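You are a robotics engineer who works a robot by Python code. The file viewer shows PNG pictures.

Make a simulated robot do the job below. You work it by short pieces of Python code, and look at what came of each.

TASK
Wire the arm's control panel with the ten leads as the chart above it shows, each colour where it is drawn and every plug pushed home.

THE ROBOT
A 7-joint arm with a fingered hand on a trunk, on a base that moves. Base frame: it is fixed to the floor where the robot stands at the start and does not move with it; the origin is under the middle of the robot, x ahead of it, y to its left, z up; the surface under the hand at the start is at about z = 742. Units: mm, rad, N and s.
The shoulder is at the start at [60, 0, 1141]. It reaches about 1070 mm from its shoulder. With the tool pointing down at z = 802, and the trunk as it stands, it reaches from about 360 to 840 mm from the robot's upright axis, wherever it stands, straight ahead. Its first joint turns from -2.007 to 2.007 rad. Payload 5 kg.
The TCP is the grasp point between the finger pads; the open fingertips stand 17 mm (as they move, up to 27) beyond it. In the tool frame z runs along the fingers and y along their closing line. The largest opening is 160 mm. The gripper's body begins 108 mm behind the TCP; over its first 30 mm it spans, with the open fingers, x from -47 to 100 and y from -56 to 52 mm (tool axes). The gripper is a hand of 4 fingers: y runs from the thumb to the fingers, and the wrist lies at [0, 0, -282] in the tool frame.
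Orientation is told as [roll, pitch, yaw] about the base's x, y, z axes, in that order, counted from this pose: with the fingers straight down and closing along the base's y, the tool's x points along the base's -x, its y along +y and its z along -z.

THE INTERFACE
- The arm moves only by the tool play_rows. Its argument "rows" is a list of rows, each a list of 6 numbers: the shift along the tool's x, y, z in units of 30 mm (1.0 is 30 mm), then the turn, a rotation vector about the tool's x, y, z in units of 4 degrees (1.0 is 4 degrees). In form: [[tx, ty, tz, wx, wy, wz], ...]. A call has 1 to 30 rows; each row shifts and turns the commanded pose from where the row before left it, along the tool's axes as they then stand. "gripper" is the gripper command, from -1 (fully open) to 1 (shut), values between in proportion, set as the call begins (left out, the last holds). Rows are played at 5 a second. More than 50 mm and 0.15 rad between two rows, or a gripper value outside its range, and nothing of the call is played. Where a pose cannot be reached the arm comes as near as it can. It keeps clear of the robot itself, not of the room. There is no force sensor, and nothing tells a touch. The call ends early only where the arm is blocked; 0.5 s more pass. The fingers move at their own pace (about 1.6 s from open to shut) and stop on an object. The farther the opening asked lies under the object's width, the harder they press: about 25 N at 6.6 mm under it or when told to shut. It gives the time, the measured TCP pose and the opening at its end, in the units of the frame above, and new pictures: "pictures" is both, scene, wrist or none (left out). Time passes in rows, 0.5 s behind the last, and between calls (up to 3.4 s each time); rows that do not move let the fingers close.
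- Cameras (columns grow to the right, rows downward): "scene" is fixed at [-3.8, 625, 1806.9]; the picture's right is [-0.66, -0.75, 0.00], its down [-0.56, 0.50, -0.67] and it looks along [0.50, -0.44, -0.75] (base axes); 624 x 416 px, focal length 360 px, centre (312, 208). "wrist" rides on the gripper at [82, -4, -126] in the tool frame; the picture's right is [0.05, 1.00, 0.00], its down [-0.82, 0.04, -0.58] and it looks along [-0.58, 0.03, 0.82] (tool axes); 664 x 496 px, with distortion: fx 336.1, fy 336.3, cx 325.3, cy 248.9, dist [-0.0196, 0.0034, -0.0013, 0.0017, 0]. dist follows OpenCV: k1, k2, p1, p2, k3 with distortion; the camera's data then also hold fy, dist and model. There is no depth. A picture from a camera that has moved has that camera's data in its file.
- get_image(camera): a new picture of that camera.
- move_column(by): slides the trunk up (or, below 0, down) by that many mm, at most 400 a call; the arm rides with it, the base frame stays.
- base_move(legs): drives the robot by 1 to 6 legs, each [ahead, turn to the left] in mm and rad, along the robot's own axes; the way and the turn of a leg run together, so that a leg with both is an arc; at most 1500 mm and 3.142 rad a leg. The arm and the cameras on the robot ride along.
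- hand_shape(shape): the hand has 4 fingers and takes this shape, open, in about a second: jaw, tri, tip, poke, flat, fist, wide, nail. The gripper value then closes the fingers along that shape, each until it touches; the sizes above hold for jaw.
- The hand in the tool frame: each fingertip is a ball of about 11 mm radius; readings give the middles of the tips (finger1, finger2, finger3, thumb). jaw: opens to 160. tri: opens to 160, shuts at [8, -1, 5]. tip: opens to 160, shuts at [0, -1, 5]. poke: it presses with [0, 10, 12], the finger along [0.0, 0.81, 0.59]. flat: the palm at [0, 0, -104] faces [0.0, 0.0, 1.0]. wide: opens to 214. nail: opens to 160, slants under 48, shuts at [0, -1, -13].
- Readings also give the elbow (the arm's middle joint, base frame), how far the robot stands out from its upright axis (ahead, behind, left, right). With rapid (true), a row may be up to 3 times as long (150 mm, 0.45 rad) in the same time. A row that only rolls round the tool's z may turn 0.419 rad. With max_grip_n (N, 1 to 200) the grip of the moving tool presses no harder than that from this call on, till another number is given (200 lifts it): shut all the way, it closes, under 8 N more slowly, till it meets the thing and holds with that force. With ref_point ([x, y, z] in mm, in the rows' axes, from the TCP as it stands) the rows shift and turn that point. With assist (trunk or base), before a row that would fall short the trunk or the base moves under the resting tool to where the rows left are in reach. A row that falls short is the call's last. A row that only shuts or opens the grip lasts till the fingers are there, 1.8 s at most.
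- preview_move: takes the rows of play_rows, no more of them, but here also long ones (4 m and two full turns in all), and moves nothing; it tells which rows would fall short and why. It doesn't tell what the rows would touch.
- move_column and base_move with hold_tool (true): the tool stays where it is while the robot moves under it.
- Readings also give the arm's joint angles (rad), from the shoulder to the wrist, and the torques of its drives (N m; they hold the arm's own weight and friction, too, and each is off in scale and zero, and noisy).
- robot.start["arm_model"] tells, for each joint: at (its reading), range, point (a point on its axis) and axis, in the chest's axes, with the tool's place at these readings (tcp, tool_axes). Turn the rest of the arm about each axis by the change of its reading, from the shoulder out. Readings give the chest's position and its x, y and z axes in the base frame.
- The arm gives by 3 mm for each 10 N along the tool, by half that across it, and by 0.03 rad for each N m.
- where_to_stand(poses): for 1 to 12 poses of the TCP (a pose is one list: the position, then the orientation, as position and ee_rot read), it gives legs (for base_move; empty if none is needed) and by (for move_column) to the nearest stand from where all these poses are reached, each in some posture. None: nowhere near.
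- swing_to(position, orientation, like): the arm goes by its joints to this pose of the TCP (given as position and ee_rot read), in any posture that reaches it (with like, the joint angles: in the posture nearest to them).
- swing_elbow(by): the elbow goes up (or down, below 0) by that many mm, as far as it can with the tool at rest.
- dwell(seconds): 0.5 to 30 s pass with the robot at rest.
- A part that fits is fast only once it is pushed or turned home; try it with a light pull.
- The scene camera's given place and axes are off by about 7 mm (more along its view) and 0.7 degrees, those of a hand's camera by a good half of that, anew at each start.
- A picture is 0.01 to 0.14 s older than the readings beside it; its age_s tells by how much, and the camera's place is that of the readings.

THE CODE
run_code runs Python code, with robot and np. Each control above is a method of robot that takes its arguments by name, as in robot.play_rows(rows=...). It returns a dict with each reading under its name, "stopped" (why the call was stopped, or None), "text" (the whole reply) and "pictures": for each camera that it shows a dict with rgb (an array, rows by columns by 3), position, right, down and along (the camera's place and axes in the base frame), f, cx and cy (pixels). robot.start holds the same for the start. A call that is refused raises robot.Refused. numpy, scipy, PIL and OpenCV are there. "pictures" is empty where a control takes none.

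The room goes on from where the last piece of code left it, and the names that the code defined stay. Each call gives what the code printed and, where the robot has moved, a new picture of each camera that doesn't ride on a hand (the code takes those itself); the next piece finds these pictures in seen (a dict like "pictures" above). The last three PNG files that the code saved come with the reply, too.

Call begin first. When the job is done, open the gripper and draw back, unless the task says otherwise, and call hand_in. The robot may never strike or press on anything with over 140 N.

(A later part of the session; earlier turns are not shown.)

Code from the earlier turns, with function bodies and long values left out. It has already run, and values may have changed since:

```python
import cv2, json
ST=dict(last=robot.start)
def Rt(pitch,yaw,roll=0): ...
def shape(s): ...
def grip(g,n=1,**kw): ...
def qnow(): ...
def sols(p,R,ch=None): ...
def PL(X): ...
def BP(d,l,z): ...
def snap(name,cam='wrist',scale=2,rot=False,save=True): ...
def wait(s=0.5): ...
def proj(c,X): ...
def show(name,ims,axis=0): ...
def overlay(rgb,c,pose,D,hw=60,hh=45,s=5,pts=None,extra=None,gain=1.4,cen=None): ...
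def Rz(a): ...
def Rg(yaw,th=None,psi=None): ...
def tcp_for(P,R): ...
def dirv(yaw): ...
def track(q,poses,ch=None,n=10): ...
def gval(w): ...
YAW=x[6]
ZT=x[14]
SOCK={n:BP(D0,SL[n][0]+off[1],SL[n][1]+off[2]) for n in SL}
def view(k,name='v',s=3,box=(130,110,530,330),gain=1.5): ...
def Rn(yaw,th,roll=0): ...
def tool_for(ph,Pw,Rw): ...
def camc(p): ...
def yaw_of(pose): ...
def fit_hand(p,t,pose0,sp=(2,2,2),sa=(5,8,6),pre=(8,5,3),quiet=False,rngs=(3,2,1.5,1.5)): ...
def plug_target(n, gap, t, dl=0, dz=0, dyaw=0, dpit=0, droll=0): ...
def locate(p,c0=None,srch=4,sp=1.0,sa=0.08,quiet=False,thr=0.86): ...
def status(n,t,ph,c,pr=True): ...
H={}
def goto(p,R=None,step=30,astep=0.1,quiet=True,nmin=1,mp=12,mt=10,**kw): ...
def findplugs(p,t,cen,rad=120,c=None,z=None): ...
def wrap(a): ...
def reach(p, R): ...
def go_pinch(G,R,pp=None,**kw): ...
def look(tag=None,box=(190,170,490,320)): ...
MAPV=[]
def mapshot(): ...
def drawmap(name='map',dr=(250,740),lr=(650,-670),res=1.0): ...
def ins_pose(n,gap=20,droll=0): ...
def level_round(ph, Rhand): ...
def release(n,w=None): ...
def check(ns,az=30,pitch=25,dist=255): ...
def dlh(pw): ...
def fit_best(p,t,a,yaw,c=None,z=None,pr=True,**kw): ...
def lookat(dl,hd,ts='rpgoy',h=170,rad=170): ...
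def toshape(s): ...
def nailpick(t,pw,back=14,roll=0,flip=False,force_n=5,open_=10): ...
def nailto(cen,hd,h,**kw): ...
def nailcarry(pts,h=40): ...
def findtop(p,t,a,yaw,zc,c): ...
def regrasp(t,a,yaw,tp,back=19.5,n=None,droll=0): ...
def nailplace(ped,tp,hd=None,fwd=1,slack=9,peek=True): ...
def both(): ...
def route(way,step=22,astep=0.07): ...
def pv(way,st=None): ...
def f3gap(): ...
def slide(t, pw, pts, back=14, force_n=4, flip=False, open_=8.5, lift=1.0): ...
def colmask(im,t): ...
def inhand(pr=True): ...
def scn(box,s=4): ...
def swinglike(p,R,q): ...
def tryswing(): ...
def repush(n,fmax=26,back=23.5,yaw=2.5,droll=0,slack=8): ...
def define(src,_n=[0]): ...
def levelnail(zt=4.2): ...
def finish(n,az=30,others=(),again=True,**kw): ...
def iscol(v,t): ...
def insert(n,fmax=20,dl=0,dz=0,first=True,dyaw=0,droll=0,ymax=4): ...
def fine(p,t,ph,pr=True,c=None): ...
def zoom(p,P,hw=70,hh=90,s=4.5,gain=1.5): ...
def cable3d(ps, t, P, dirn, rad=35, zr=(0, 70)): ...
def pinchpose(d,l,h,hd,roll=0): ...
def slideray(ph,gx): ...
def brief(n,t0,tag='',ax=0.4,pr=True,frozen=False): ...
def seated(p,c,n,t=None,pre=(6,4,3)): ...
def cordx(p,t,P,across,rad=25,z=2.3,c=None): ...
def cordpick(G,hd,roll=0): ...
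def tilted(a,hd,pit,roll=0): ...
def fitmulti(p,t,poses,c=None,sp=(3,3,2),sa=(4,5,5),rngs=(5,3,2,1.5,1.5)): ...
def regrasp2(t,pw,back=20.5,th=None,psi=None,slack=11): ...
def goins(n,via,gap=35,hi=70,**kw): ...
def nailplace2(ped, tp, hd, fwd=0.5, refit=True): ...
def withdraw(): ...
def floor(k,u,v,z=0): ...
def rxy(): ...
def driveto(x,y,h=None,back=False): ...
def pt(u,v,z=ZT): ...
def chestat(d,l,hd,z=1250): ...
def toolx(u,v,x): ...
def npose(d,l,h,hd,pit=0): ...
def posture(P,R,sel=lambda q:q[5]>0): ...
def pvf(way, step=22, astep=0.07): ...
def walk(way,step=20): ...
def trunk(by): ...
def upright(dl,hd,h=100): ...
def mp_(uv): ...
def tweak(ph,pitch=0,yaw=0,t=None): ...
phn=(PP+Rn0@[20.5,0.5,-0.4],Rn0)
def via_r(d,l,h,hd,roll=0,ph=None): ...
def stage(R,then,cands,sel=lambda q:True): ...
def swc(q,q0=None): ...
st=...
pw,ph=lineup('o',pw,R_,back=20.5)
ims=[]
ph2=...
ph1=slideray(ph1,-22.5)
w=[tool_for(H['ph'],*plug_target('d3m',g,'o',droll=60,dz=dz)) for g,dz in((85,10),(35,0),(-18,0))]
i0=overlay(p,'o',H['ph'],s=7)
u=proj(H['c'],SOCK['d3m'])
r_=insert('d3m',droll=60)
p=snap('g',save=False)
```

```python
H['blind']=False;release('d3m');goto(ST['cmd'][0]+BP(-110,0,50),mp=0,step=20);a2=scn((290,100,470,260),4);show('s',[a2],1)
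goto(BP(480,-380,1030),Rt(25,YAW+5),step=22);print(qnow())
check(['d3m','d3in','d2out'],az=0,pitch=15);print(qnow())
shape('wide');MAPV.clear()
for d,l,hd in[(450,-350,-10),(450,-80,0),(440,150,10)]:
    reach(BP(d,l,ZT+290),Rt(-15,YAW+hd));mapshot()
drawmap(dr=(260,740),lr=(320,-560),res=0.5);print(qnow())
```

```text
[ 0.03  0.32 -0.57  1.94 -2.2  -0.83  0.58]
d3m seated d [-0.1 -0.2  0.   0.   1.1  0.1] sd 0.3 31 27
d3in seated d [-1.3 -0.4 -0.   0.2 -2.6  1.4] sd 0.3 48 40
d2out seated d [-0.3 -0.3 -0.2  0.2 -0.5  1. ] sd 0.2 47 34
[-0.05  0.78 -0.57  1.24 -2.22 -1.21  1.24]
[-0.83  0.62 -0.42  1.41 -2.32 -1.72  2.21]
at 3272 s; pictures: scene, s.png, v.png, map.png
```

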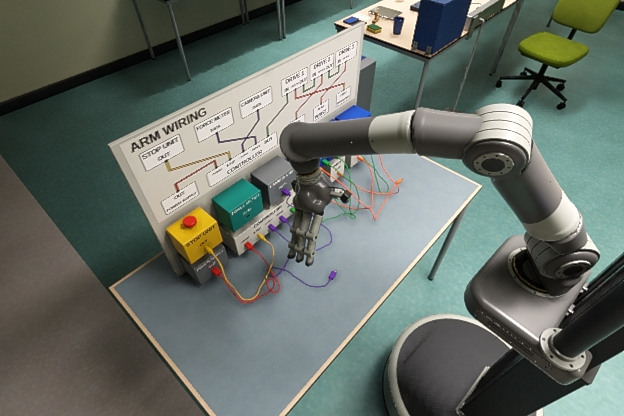

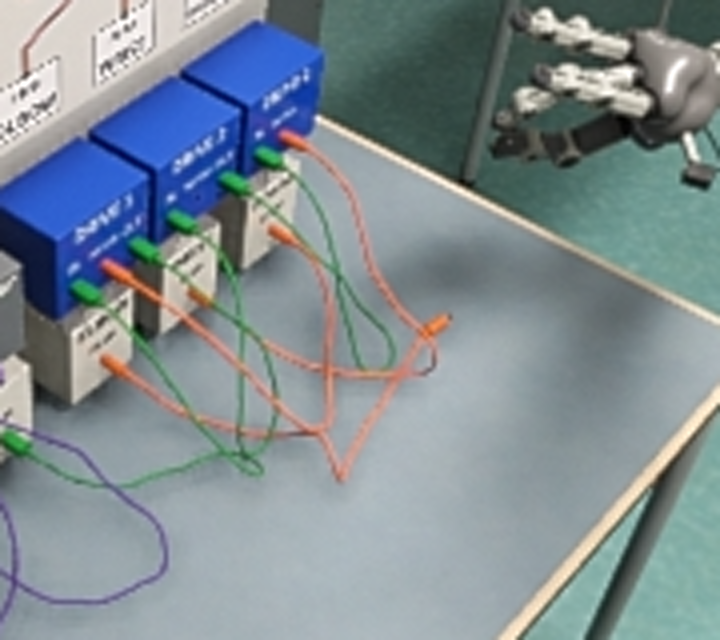

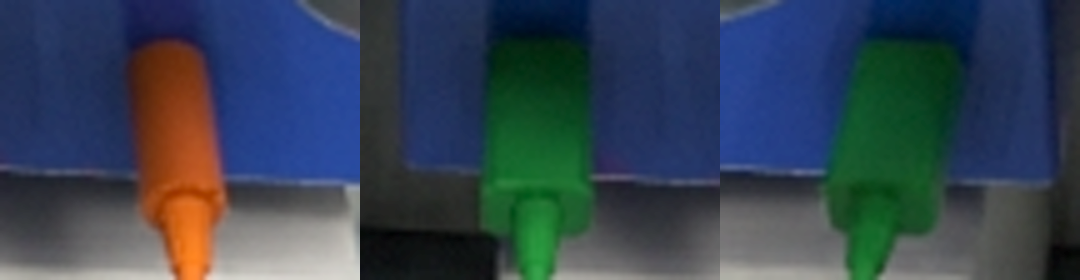

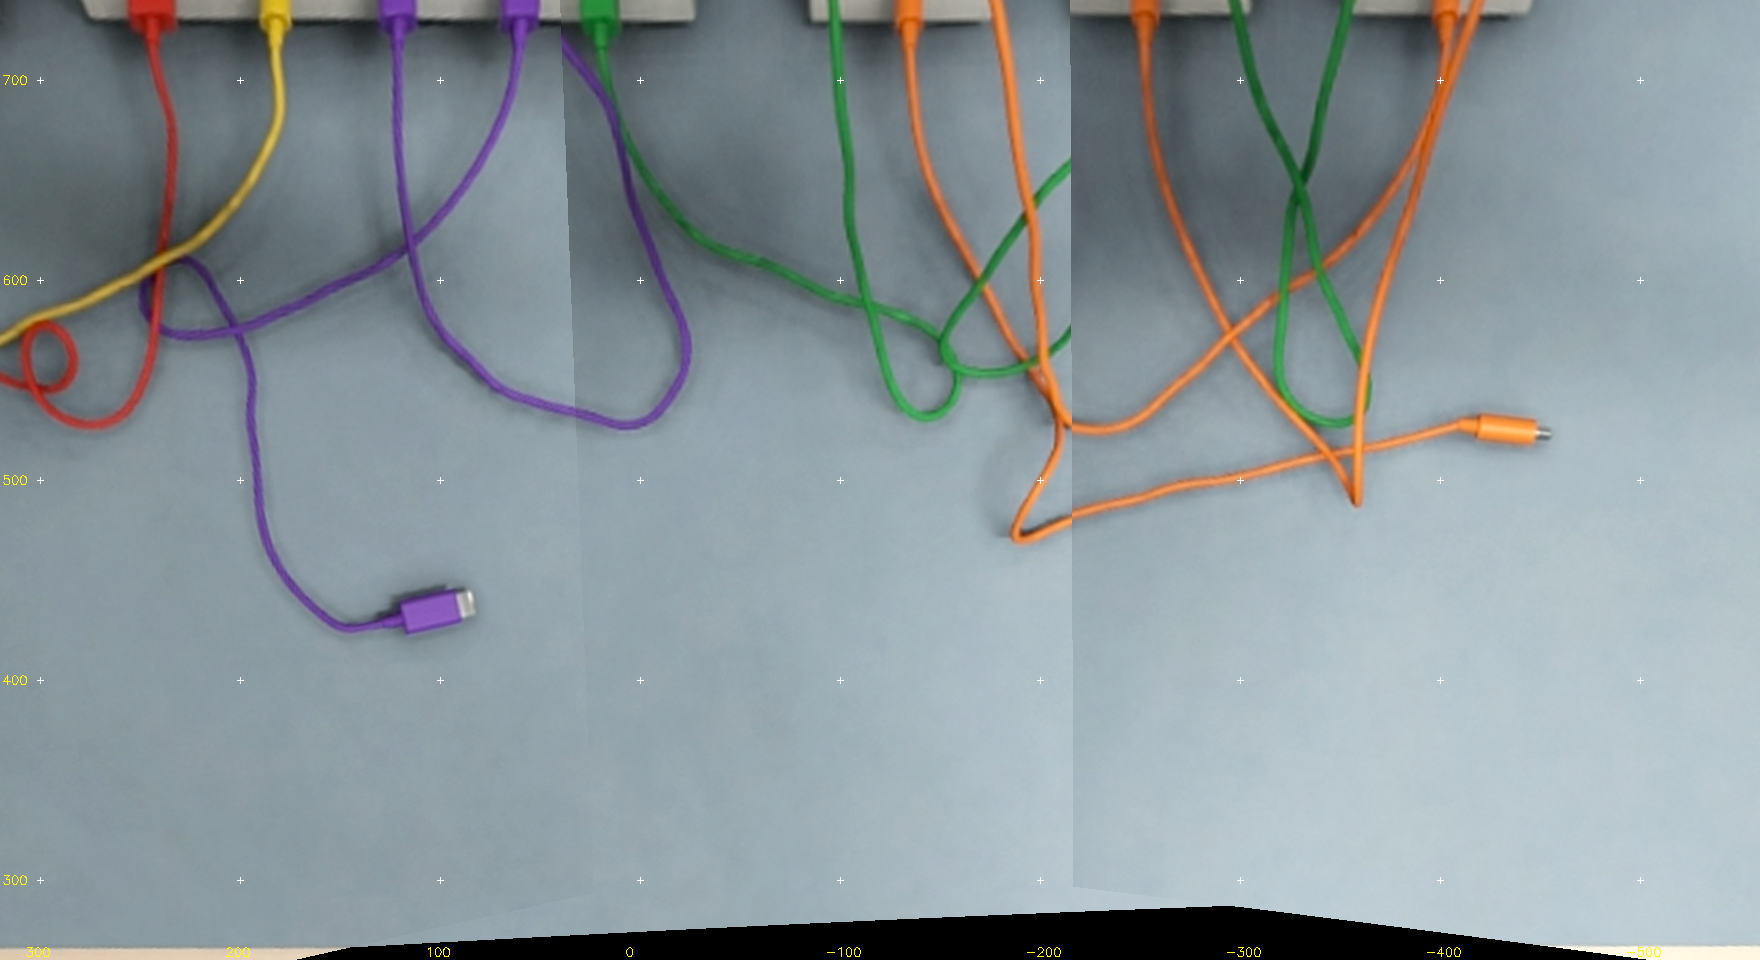

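```python
shape('tip');grip(gval(40))
goto(BP(330,-50,ZT+280),Rt(0,YAW-20));print(qnow())
Rr_=Rt(0,YAW-95)
for c_ in[(380,-300,260),(340,-260,240),(320,-200,240)]:
    qs=[q for q in sols(BP(c_[0],c_[1],ZT+c_[2]),Rr_) if q[5]>0 and abs(q[2])<0.5]
    for q in qs: print(c_,q.round(2),swc(q))
```

```text
[-0.96  0.02 -0.7   2.23 -2.84 -1.06  2.38]
(380, -300, 260) [ 0.34  0.22  0.    2.02 -0.28  1.05 -0.6 ] [134. 245.]
(340, -260, 240) [ 0.28  0.13  0.    2.2  -0.25  0.94 -0.51] [164. 225.]
(320, -200, 240) [ 0.14  0.05  0.    2.3  -0.24  0.92 -0.37] [182. 225.]
at 3280 s; pictures: scene
```

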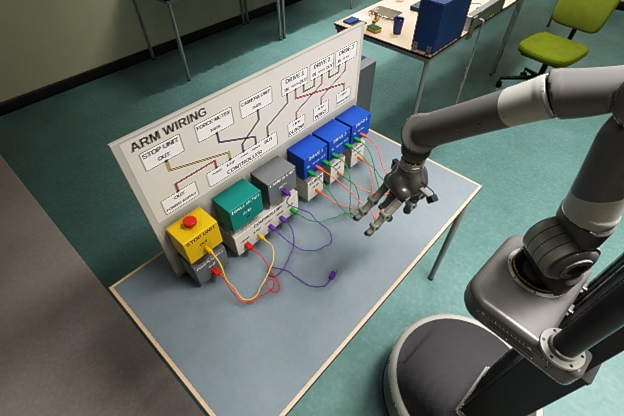

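```python
P_=BP(340,-260,ZT+240);q=[q for q in sols(P_,Rr_) if q[5]>0 and abs(q[2])<0.5][0];swinglike(P_,Rr_,q)
goto(BP(450,-470,ZT+180));toshape('nail');grip(gval(30));goto(BP(470,-470,ZT+75));goto(BP(520,-462,ZT+62));p=snap('g',save=False)
fs=[f for f in findplugs(p,'o',BP(524,-440,ZT),50)];print([(PL(f[0]).round(),wrap(f[1]-YAW)) for f in fs],qnow())
EL=fit_best(p,'o',*fs[0])
nailpick('o',EL,back=13,force_n=7,open_=7);H['ph']=level_round(H['ph'],Rt(0,0));inhand();show('v',ST['ims']+[cv2.resize(ST['ov'],(395,300))],1);print(qnow())
show('s',[scn((290,100,470,260),5)],1)
```

```text
swung [ 0.3   0.14  0.03  2.2  -0.26  0.94 -0.5 ]
[(array([ 523., -447.,  747.]), np.float64(-92.96798815120061))] [ 0.46  0.95 -0.03  1.36 -0.23  0.98 -0.74]
plug o [ 523.2 -445.2    4.2] hd -96.5 n 39 38
plug o [ 522.3 -443.2    8.1] hd -96.5 n 46 38
nail h [13.6 10.9 12.6] F 4 opening 6.6
in hand rpy [ -0.    1.4 -95.5] tips [[-13.2, 14.3, 4.3], [-13.4, -15.3, 6.5]] op 6.6
[ 0.41  0.98 -0.03  1.4  -0.2   0.89 -0.64]
at 3300 s; pictures: scene, v.png, s.png
```

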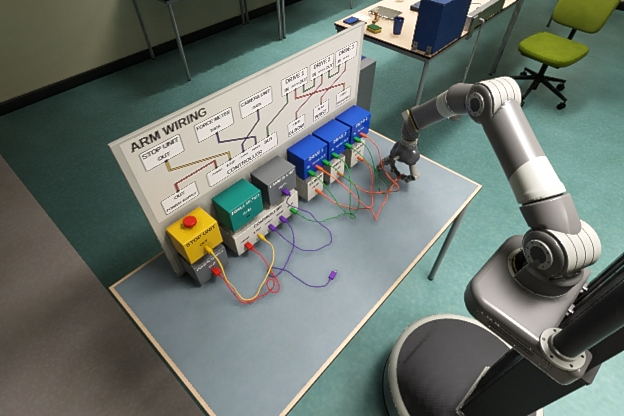

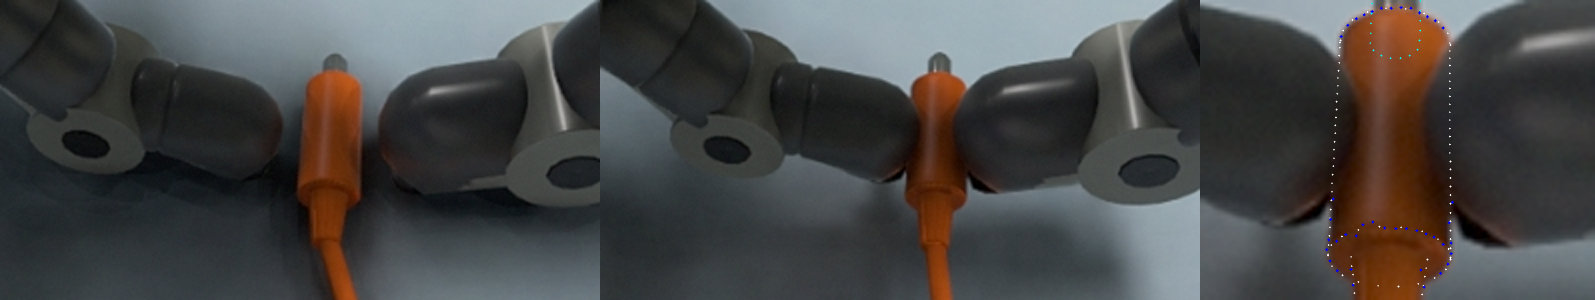

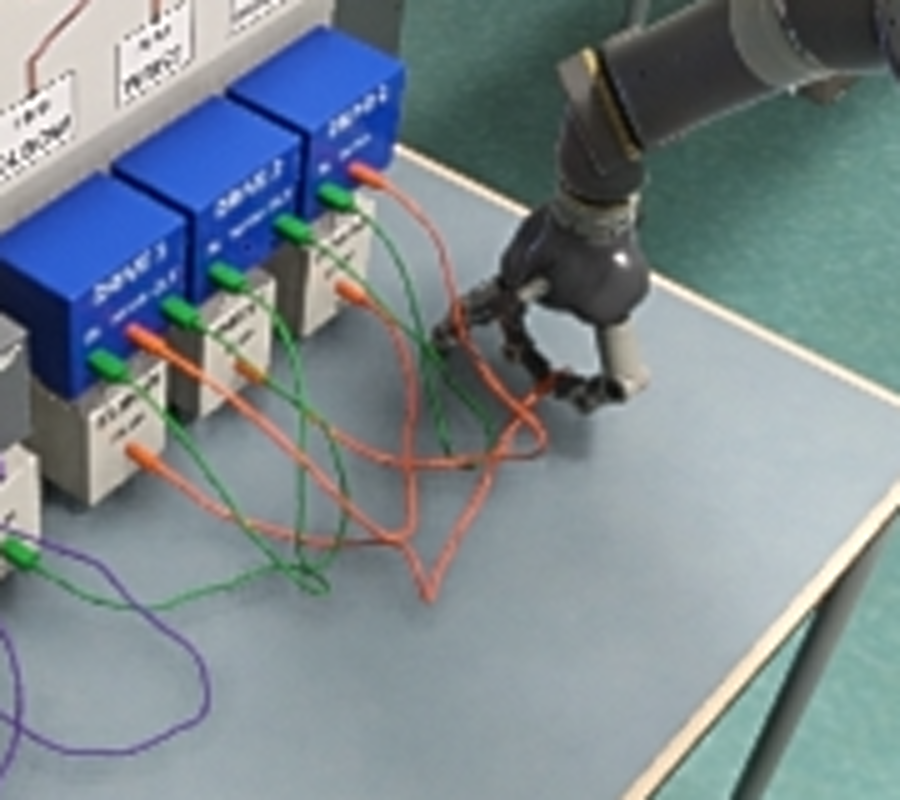

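```python
pts=[(470,-450,-100,36),(400,-440,-115,36),(338,-380,-138,38),(305,-280,-162,40),(305,-170,-188,42),(340,-60,-215,42),(390,15,-236,42),(435,45,-250,42)]
way=[nailto(BP(d,l,0),hd,h) for d,l,hd,h in pts];print(pvf(way));tr=track(qnow(),way);print(tr[:2])
walk(way[:4],step=16);inhand();a1=scn((290,120,470,300),4)
walk(way[4:],step=16);inhand();a2=scn((290,120,470,300),4);show('s',[a1,a2],1);both()
```

```text
every row is in reach
(np.float64(0.15931940871870198), np.float64(0.2821811647696879))
0 [ 0.47  0.92 -0.04  1.55 -0.15  0.79 -0.62] [ 244. -293. 1332.]
1 [ 0.47  0.81 -0.11  1.78 -0.01  0.64 -0.46] [ 218. -283. 1363.]
2 [ 0.37  0.7  -0.19  2.07  0.18  0.46 -0.12] [ 209. -250. 1399.]
3 [ 0.14  0.61 -0.24  2.31  0.43  0.32  0.28] [ 205. -185. 1424.]
in hand rpy [   0.     1.3 -163.1] tips [[-13.3, 14.4, 4.3], [-12.9, -15.2, 6.6]] op 6.6
0 [-0.24  0.58 -0.33  2.41  0.7   0.29  0.79] [ 200.  -93. 1432.]
1 [-0.71  0.66 -0.52  2.3   0.81  0.45  1.42] [ 182.   21. 1414.]
2 [-0.95  0.8  -0.66  2.11  0.79  0.66  1.91] [ 169.   91. 1378.]
3 [-1.    0.9  -0.73  1.94  0.76  0.81  2.18] [ 174.  123. 1345.]
in hand rpy [  0.    1.5 109.1] tips [[-12.5, 14.4, 3.6], [-12.2, -15.2, 5.8]] op 6.3
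at 3315 s; pictures: scene, s.png, v.png
```

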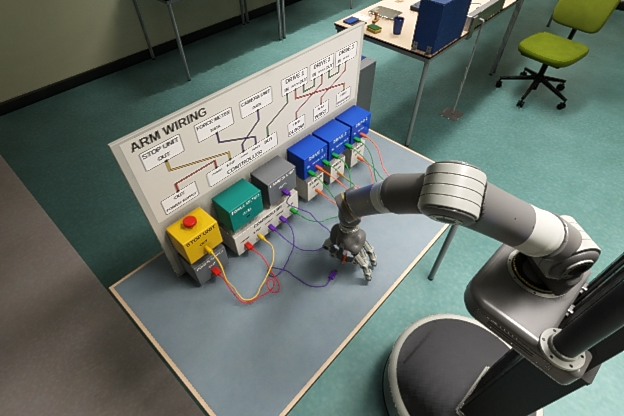

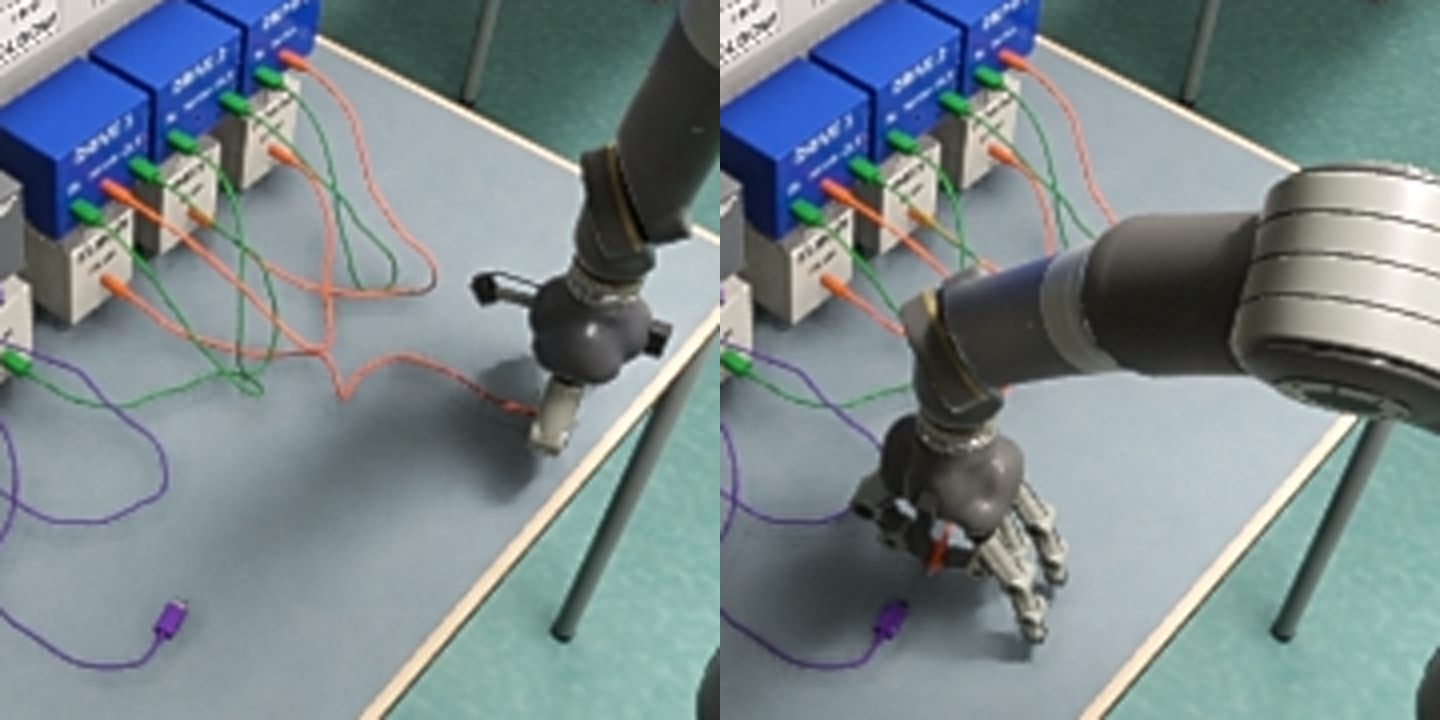

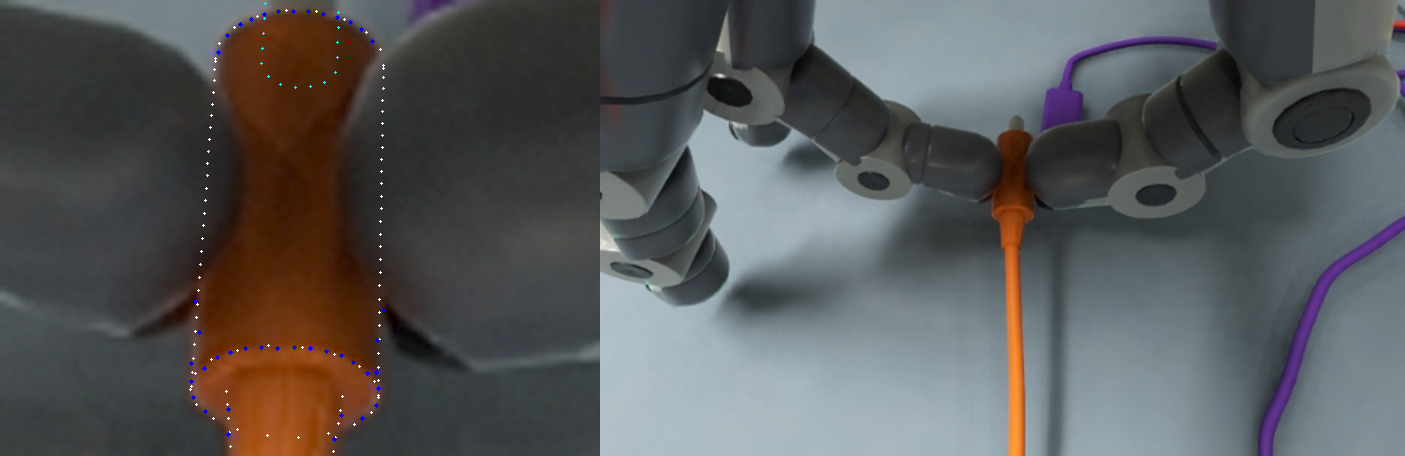

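```python
a,yA=nailplace3(st,'p',108,over=(12,3),fwd=5,side=0.3,look_=(2,20,42));print(qnow())
```

```text
plug p [438.6  90.2   7.3] hd -76.6 n 45 36
[-1.09  0.99 -0.72  1.84  0.76  0.86  2.33]
at 3322 s; pictures: scene, pl.png
```

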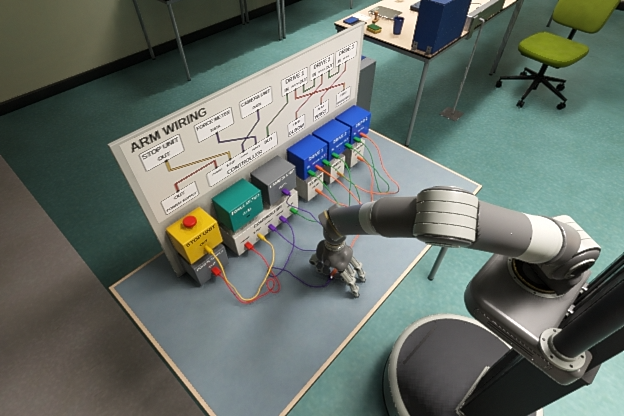

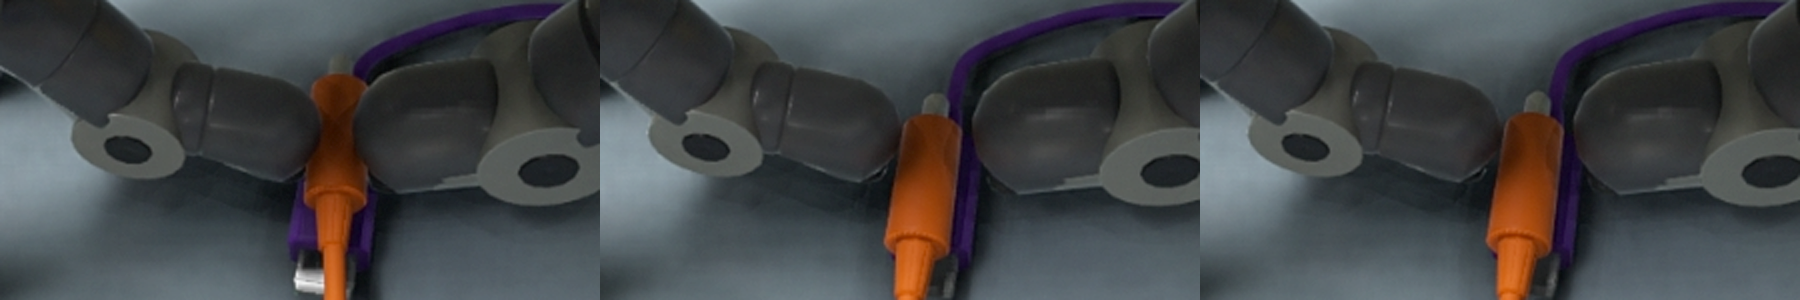

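```python
goto(ST['cmd'][0]+1.5*dirv(yA+90),mt=-15);i1=look();wait(1);i2=look();show('pl',[i1,i2],1)
```

```text
at 3323 s; pictures: scene, pl.png
```

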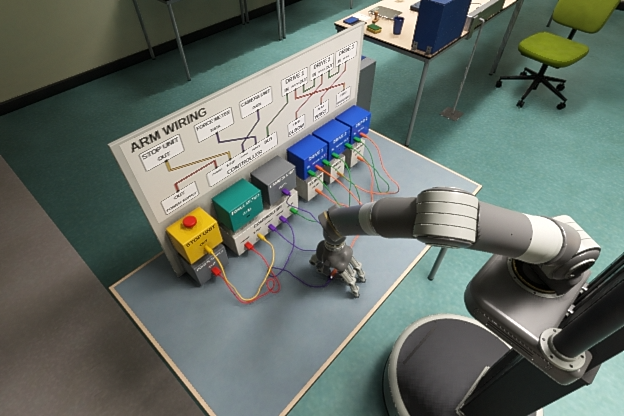

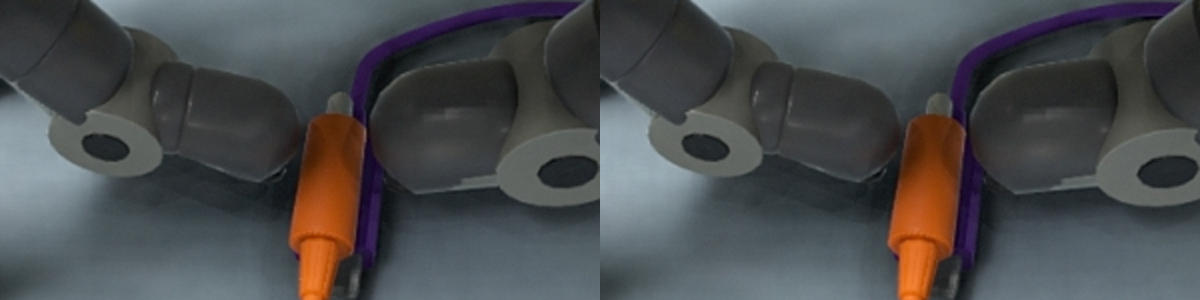

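```python
grip(gval(12.2+7),max_grip_n=200);i1=look();wait(1);i2=look();show('pl',[i1,i2],1)
```

```text
at 3326 s; pictures: scene, pl.png
```

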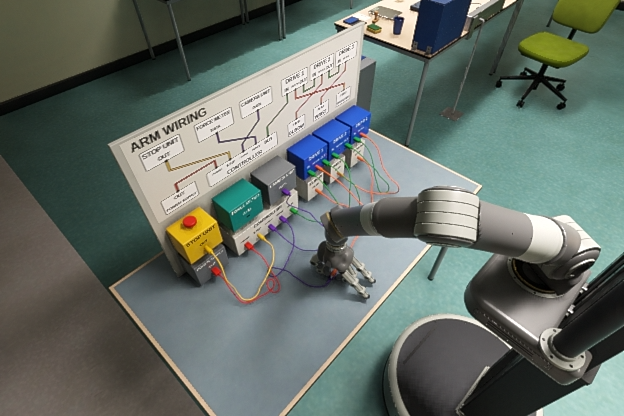

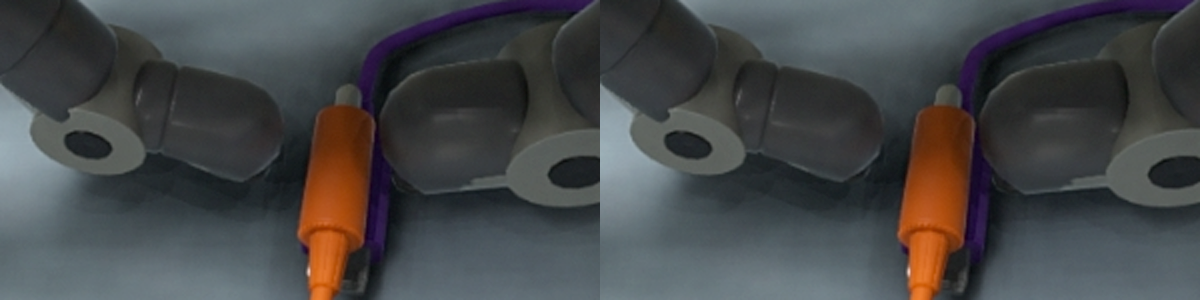

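```python
withdraw();toshape('tip');grip(gval(34),max_grip_n=200);a_=a-6*dirv(yA);y_=yA-4
go_pinch(np.r_[(a_-5*dirv(y_))[:2],ZT+62],Rt(0,y_));p=snap('g',save=False);pwS=findtop(p,'o',a_,y_,ZT+18.1,camc(p));show('s',[ST['ov']],1)
yS=yaw_of(pwS);pwS=(np.r_[pwS[0][:2],ZT+18.5],Rz(yS));Rr=Rg(yS);G=pwS[0]-21*pwS[1][:,0]
goto(ST['cmd'][0]+[0,0,80]);goto(BP(300,30,ZT+230));print(qnow())
then=[(tcp_for(G+[0,0,60],Rr),Rr),(tcp_for(G,Rr),Rr),(tcp_for(G+[0,0,80],Rr),Rr),via_r(430,0,150,80,10,phn),via_r(440,-150,180,45,40,phn),via_r(490,-255,200,15,75,phn),ins_pose('d2m',95,90),ins_pose('d2m',-10,90)]
out=stage(Rr,then,[(300,80,220)])
good=[o_ for o_ in out if o_[0]>0.4 and o_[3] and swc(o_[2])[0]>125]
m,c_,q,ok,_=good[0];swinglike(BP(c_[0],c_[1],ZT+c_[2]),Rr,q)
grip(gval(23));go_pinch(G+[0,0,40],Rr);go_pinch(G+[0,0,15],Rr,step=11,mt=0);p=snap('g',save=False)
pw=fitmulti(p,'o',[(pwS[0]+BP(dx,dy,0),pwS[1]) for dx,dy in((0,0),(2.5,0),(-2.5,0),(0,2.5),(0,-2.5),(0,5))],c=camc(p),sp=(2,2,2),sa=(2,2,2))
pw,ph=lineup('o',pw,Rg(yaw_of(pw)),back=20,dz=1.8)
```

```text
top [432.  112.4  20.5] hd 104.1 pitch 2.8 41 34
[-1.75  0.34 -1.39  2.3   0.2   0.96  2.63]
0.45 (300, 80, 220) [-0.14  0.4  -0.05  2.2  -1.89 -1.34 -0.53] True [ 0.65  1.34  0.26  1.25 -1.   -1.67  1.02]
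Traceback (most recent call last):
  File "code366", line 8, in <module>
    m,c_,q,ok,_=good[0];swinglike(BP(c_[0],c_[1],ZT+c_[2]),Rr,q)
                ~~~~^^^
IndexError: list index out of range
at 3336 s; pictures: scene, s.png
```

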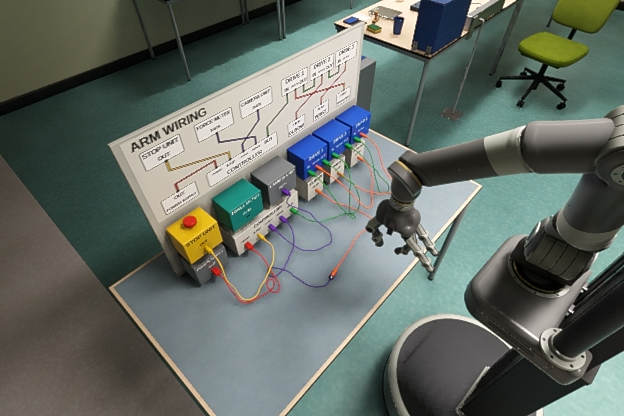

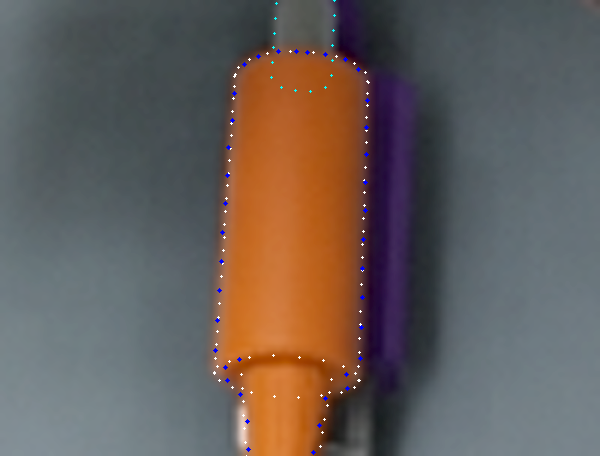

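```python
m,c_,q,ok,_=out[0];print(swc(q));assert swc(q)[0]>100 and swc(q)[1]>175
swinglike(BP(c_[0],c_[1],ZT+c_[2]),Rr,q)
grip(gval(23));go_pinch(G+[0,0,40],Rr);go_pinch(G+[0,0,15],Rr,step=11,mt=0);p=snap('g',save=False)
pw=fitmulti(p,'o',[(pwS[0]+BP(dx,dy,0),pwS[1]) for dx,dy in((0,0),(2.5,0),(-2.5,0),(0,2.5),(0,-2.5),(0,5))],c=camc(p),sp=(2,2,2),sa=(2,2,2))
pw,ph=lineup('o',pw,Rn(yaw_of(pw),0,-2)@Rt(0,yaw_of(pw)).T@Rg(yaw_of(pw)),back=20,dz=2.0)
```

```text
[118. 183.]
swung [-0.16  0.4  -0.06  2.2  -1.89 -1.34 -0.53]
multi [430.8 113.   18.2] rpy [ -0.    0.7 104.2] 66 58
multi [429.8 115.1  19. ] rpy [  0.    0.9 103.8] 62 55
tips [[-23.5, 21.4, 0.8], [-20.5, -24.0, -0.0]]
multi [430.3 114.9  18.3] rpy [  0.    0.9 103.8] 61 53
tips [[-21.6, 22.1, 2.7], [-18.6, -23.3, 1.9]]
at 3348 s; pictures: scene, v.png
```

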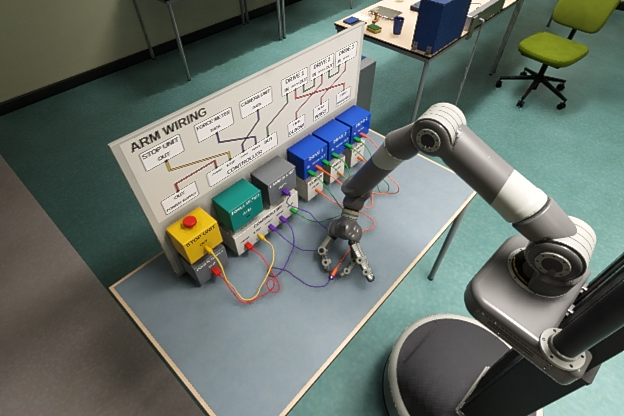

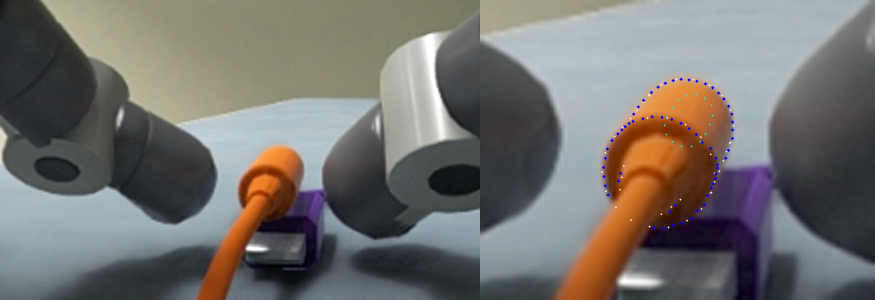

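```python
def gz(p,ph): return ((np.array(p['tips'])[[1,3]]-ph[0])@ph[1])[:,2].mean()
grip(1,max_grip_n=6);p=snap('g',save=False);ph2=fit_hand(p,'o',ph,sp=(1,2,2));ims=[overlay(p,'o',ph2,s=5)];print(ST['last']['opening'])
if ST['last']['opening']>5:
    goto(ST['cmd'][0]+[0,0,20],step=7,mt=-15)
    for f in(6,14,22):
        grip(1,max_grip_n=f);wait(0.6);p=snap('g',save=False);ph2=fit_hand(p,'o',ph2,sp=(0.4,2,2));ims.append(overlay(p,'o',ph2,s=5));print(ST['last']['opening'])
        if ST['last']['opening']<5 or not -1.5<gz(p,ph2)<4.2: break
show('v',ims,1)
```

```text
hand d [-1.2 -0.2  0.5 -0.  -0.3  0.9] sd [0.6 0.1 0.1 0.1 0.2 0.2] n 51 41 mad 0.18 tips [[-19.3, 15.1, 2.6], [-18.1, -17.3, 1.4], [-14.9, 111.7, 36.7]]
8.7
hand d [-0.1  0.4 -0.  -0.  -0.  -0.8] sd [0.3 0.1 0.1 0.1 0.2 0.2] n 47 37 mad 0.16 tips [[-18.0, 14.8, 2.1], [-17.9, -15.9, 1.7], [-15.7, 110.7, 36.8]]
8.0
hand d [ 0.1 -0.2  0.1 -0.  -0.1  0.4] sd [0.3 0.1 0.1 0.1 0.2 0.2] n 48 42 mad 0.17 tips [[-19.6, 14.7, 2.6], [-18.0, -15.8, 1.6], [-6.1, 96.0, 28.8]]
8.1
hand d [-0.1  0.2  0.2 -0.   0.  -0.2] sd [0.3 0.1 0.1 0.1 0.2 0.3] n 45 34 mad 0.21 tips [[-19.6, 14.5, 2.4], [-17.9, -15.1, 1.8], [-6.3, 95.9, 28.7]]
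8.2
at 3354 s; pictures: scene, v.png
```

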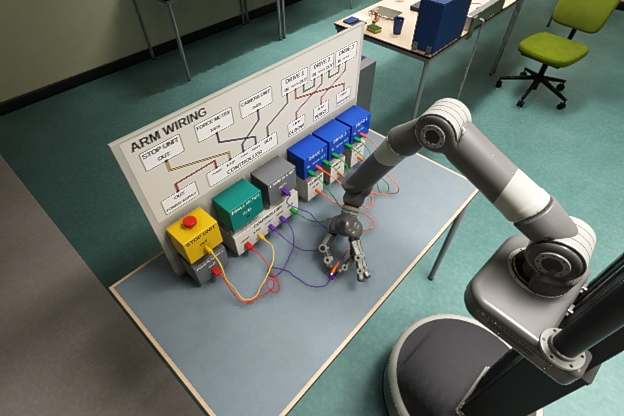

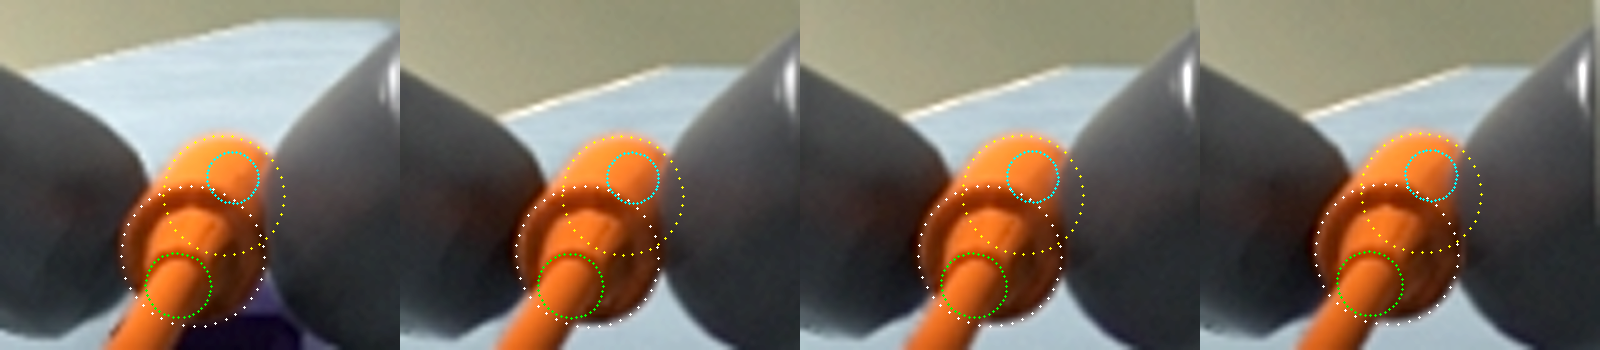

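```python
ph1=slideray(level_round(ph2,Rg(0)),-19.2);H.update(t='o',ph=ph1,ph0=ph1,blind=True)
walk([via_r(430,70,120,98,3),via_r(425,-20,160,78,12),via_r(430,-150,195,45,40),via_r(480,-255,215,15,75),via_r(560,-265,200,2,88)])
w=[tool_for(H['ph'],*plug_target('d2m',g,'o',droll=90,dz=dz)) for g,dz in((85,14),(35,0),(-18,0))];print(pvf(w))
a1=scn((290,100,470,260),4)
goto(*w[0],step=16,astep=0.06);goto(*w[1],step=12);wait()
p=snap('g',save=False);H['c']=locate(p,quiet=True);print('nloc',ST['nloc']);status('d2m','o',H['ph'],H['c']);print(f3gap(),qnow())
u=proj(H['c'],SOCK['d2m']);print('socket in overlay px',(365-u[0]-0.5)*7,(275-u[1]-0.5)*7)
show('v',[overlay(p,'o',H['ph'],s=7),view('g',None,1,(0,3,664,493),1.2)],1);show('s',[a1,scn((290,100,470,260),4)],1)
```

```text
0 [-0.09  0.79 -0.08  1.78 -1.87 -1.38 -0.45] [ 261. -118. 1372.]
1 [ 0.07  0.68 -0.15  1.92 -1.8  -1.45 -0.26] [ 231. -163. 1404.]
2 [ 0.42  0.74 -0.15  1.89 -1.59 -1.76  0.29] [ 216. -266. 1385.]
3 [ 0.8   0.96  0.06  1.78 -1.26 -1.96  0.84] [ 182. -380. 1317.]
4 [ 0.83  1.1   0.19  1.74 -1.05 -1.86  0.87] [ 190. -403. 1268.]
every row is in reach
nloc 52
tip rel socket (in,left,up) [-35.49  -2.43  -0.04] roll,pitch,yaw [89.9  0.1 -0.2]
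60 [ 0.7   1.29  0.25  1.38 -1.01 -1.72  0.98]
socket in overlay px 364.25785581918734 202.77966706665944
at 3368 s; pictures: scene, v.png, s.png
```

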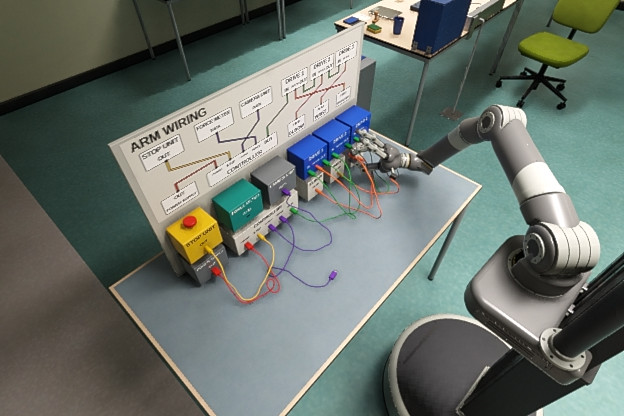

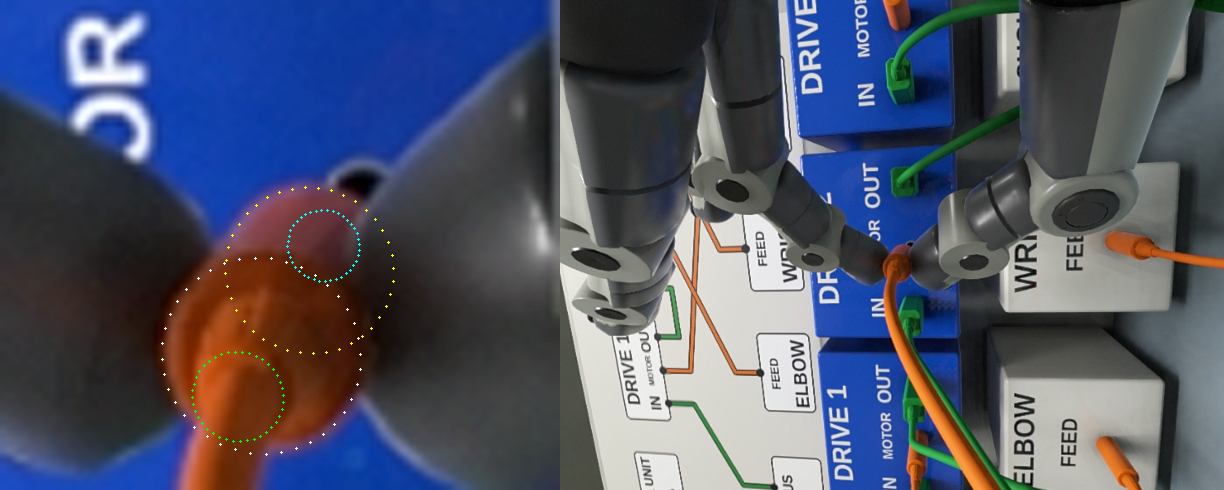

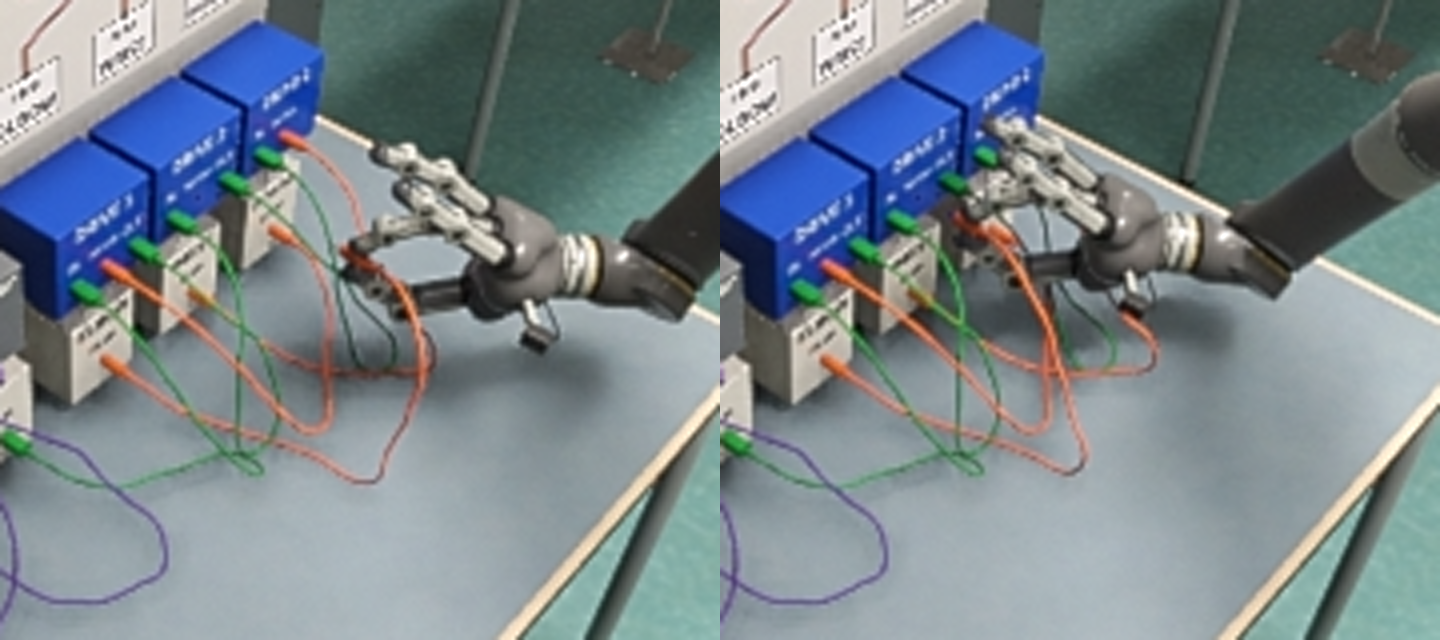

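```python
H['ph']=(H['ph'][0]+0.35*H['ph'][1][:,2],H['ph'][1])
r_=insert('d2m',droll=90);print(r_,ST['lag'])
p=snap('g',save=False);show('v',[overlay(p,'o',H['ph'],s=7),view('g',None,1,(0,3,664,493),1.2)],1)
```

```text
s tip [-9.5  0.2 -0.3] py [0.  0.4] F 0 lag -1.7 gx -19.2 f3 60 n 43
4 tip [ 1.4 -0.   0.1] py [0.1 0.4] F -1 lag -0.9 gx -19.2 f3 60 n 35
5 tip [ 3.1 -0.7 -0.2] py [0.1 0.4] F -1 lag -1.4 gx -18.8 f3 60 n 33
6 tip [ 4.4 -0.4 -0.3] py [0.1 0.4] F -3 lag -2.3 gx -18.8 f3 60 n 32
7 tip [ 5.6 -0.2 -0.7] py [0.1 0.3] F -5 lag -3.2 gx -19.3 f3 60 n 32
8 tip [ 7.3 -0.6 -0.7] py [0.1 0.4] F -7 lag -3.7 gx -19.3 f3 60 n 31
9 tip [ 8.  -0.7 -0.7] py [0.1 0.5] F -10 lag -5.3 gx -19.3 f3 60 n 30
10 tip [ 8.9 -0.9 -0.8] py [0.1 0.6] F -14 lag -6.6 gx -19.3 f3 60 n 32
11 tip [11.9 -0.6 -0.4] py [0.1 0.5] F -10 lag -5.8 gx -19.3 f3 60 n 29
12 tip [12.8 -0.5 -0.6] py [0.2 0.6] F -14 lag -7.0 gx -19.3 f3 60 n 30
13 tip [13.1 -0.3 -0.5] py [0.2 0.6] F -18 lag -8.9 gx -19.3 f3 60 n 30
14 tip [13.6 -0.  -0.5] py [0.1 0.7] F -24 lag -10.6 gx -19.5 f3 60 n 31
13.637720468420726 -8.830772876085069
at 3378 s; pictures: scene, v.png
```

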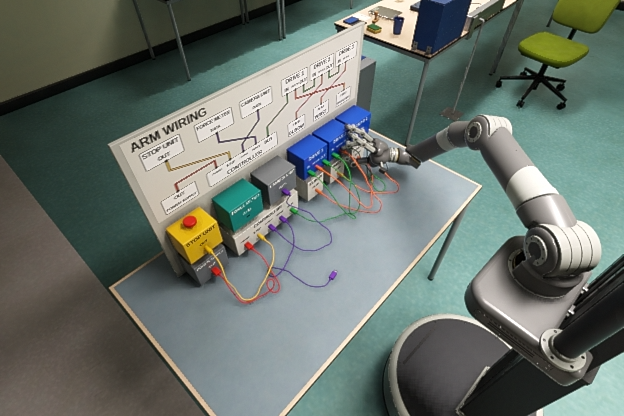

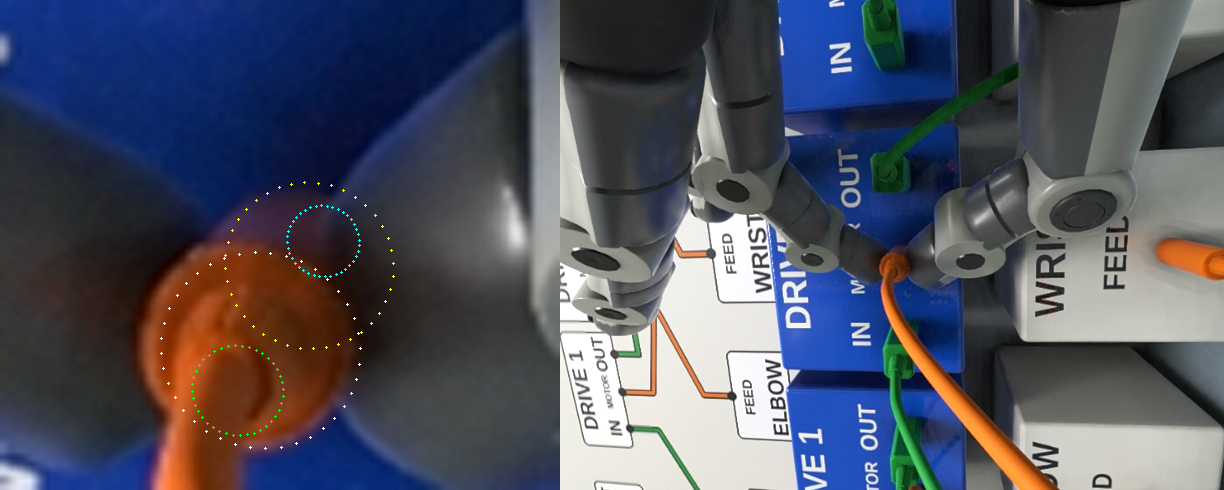

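```python
H['blind']=False;release('d2m');goto(ST['cmd'][0]+BP(-120,0,50),mp=0,step=20);a2=scn((290,100,470,260),5);show('s',[a2],1)
goto(BP(470,-280,1030),Rt(25,YAW+5),step=22);print(qnow())
check(['d2m','d2in','d2out'],az=0,pitch=15);print(qnow())
```

```text
[-0.07  0.16 -0.43  2.11 -2.45 -0.65  0.84]
d2m seated d [-1.  -0.8 -0.  -0.  -1.5  1.5] sd 0.3 30 25
d2in seated d [-0.9  0.2  0.   0.9 -2.1  0.3] sd 0.2 50 38
d2out seated d [-0.6 -0.2 -0.  -0.7 -1.9  0.5] sd 0.2 47 38
[-0.14  0.68 -0.45  1.36 -2.41 -1.1   1.4 ]
at 3392 s; pictures: scene, s.png, v.png
```

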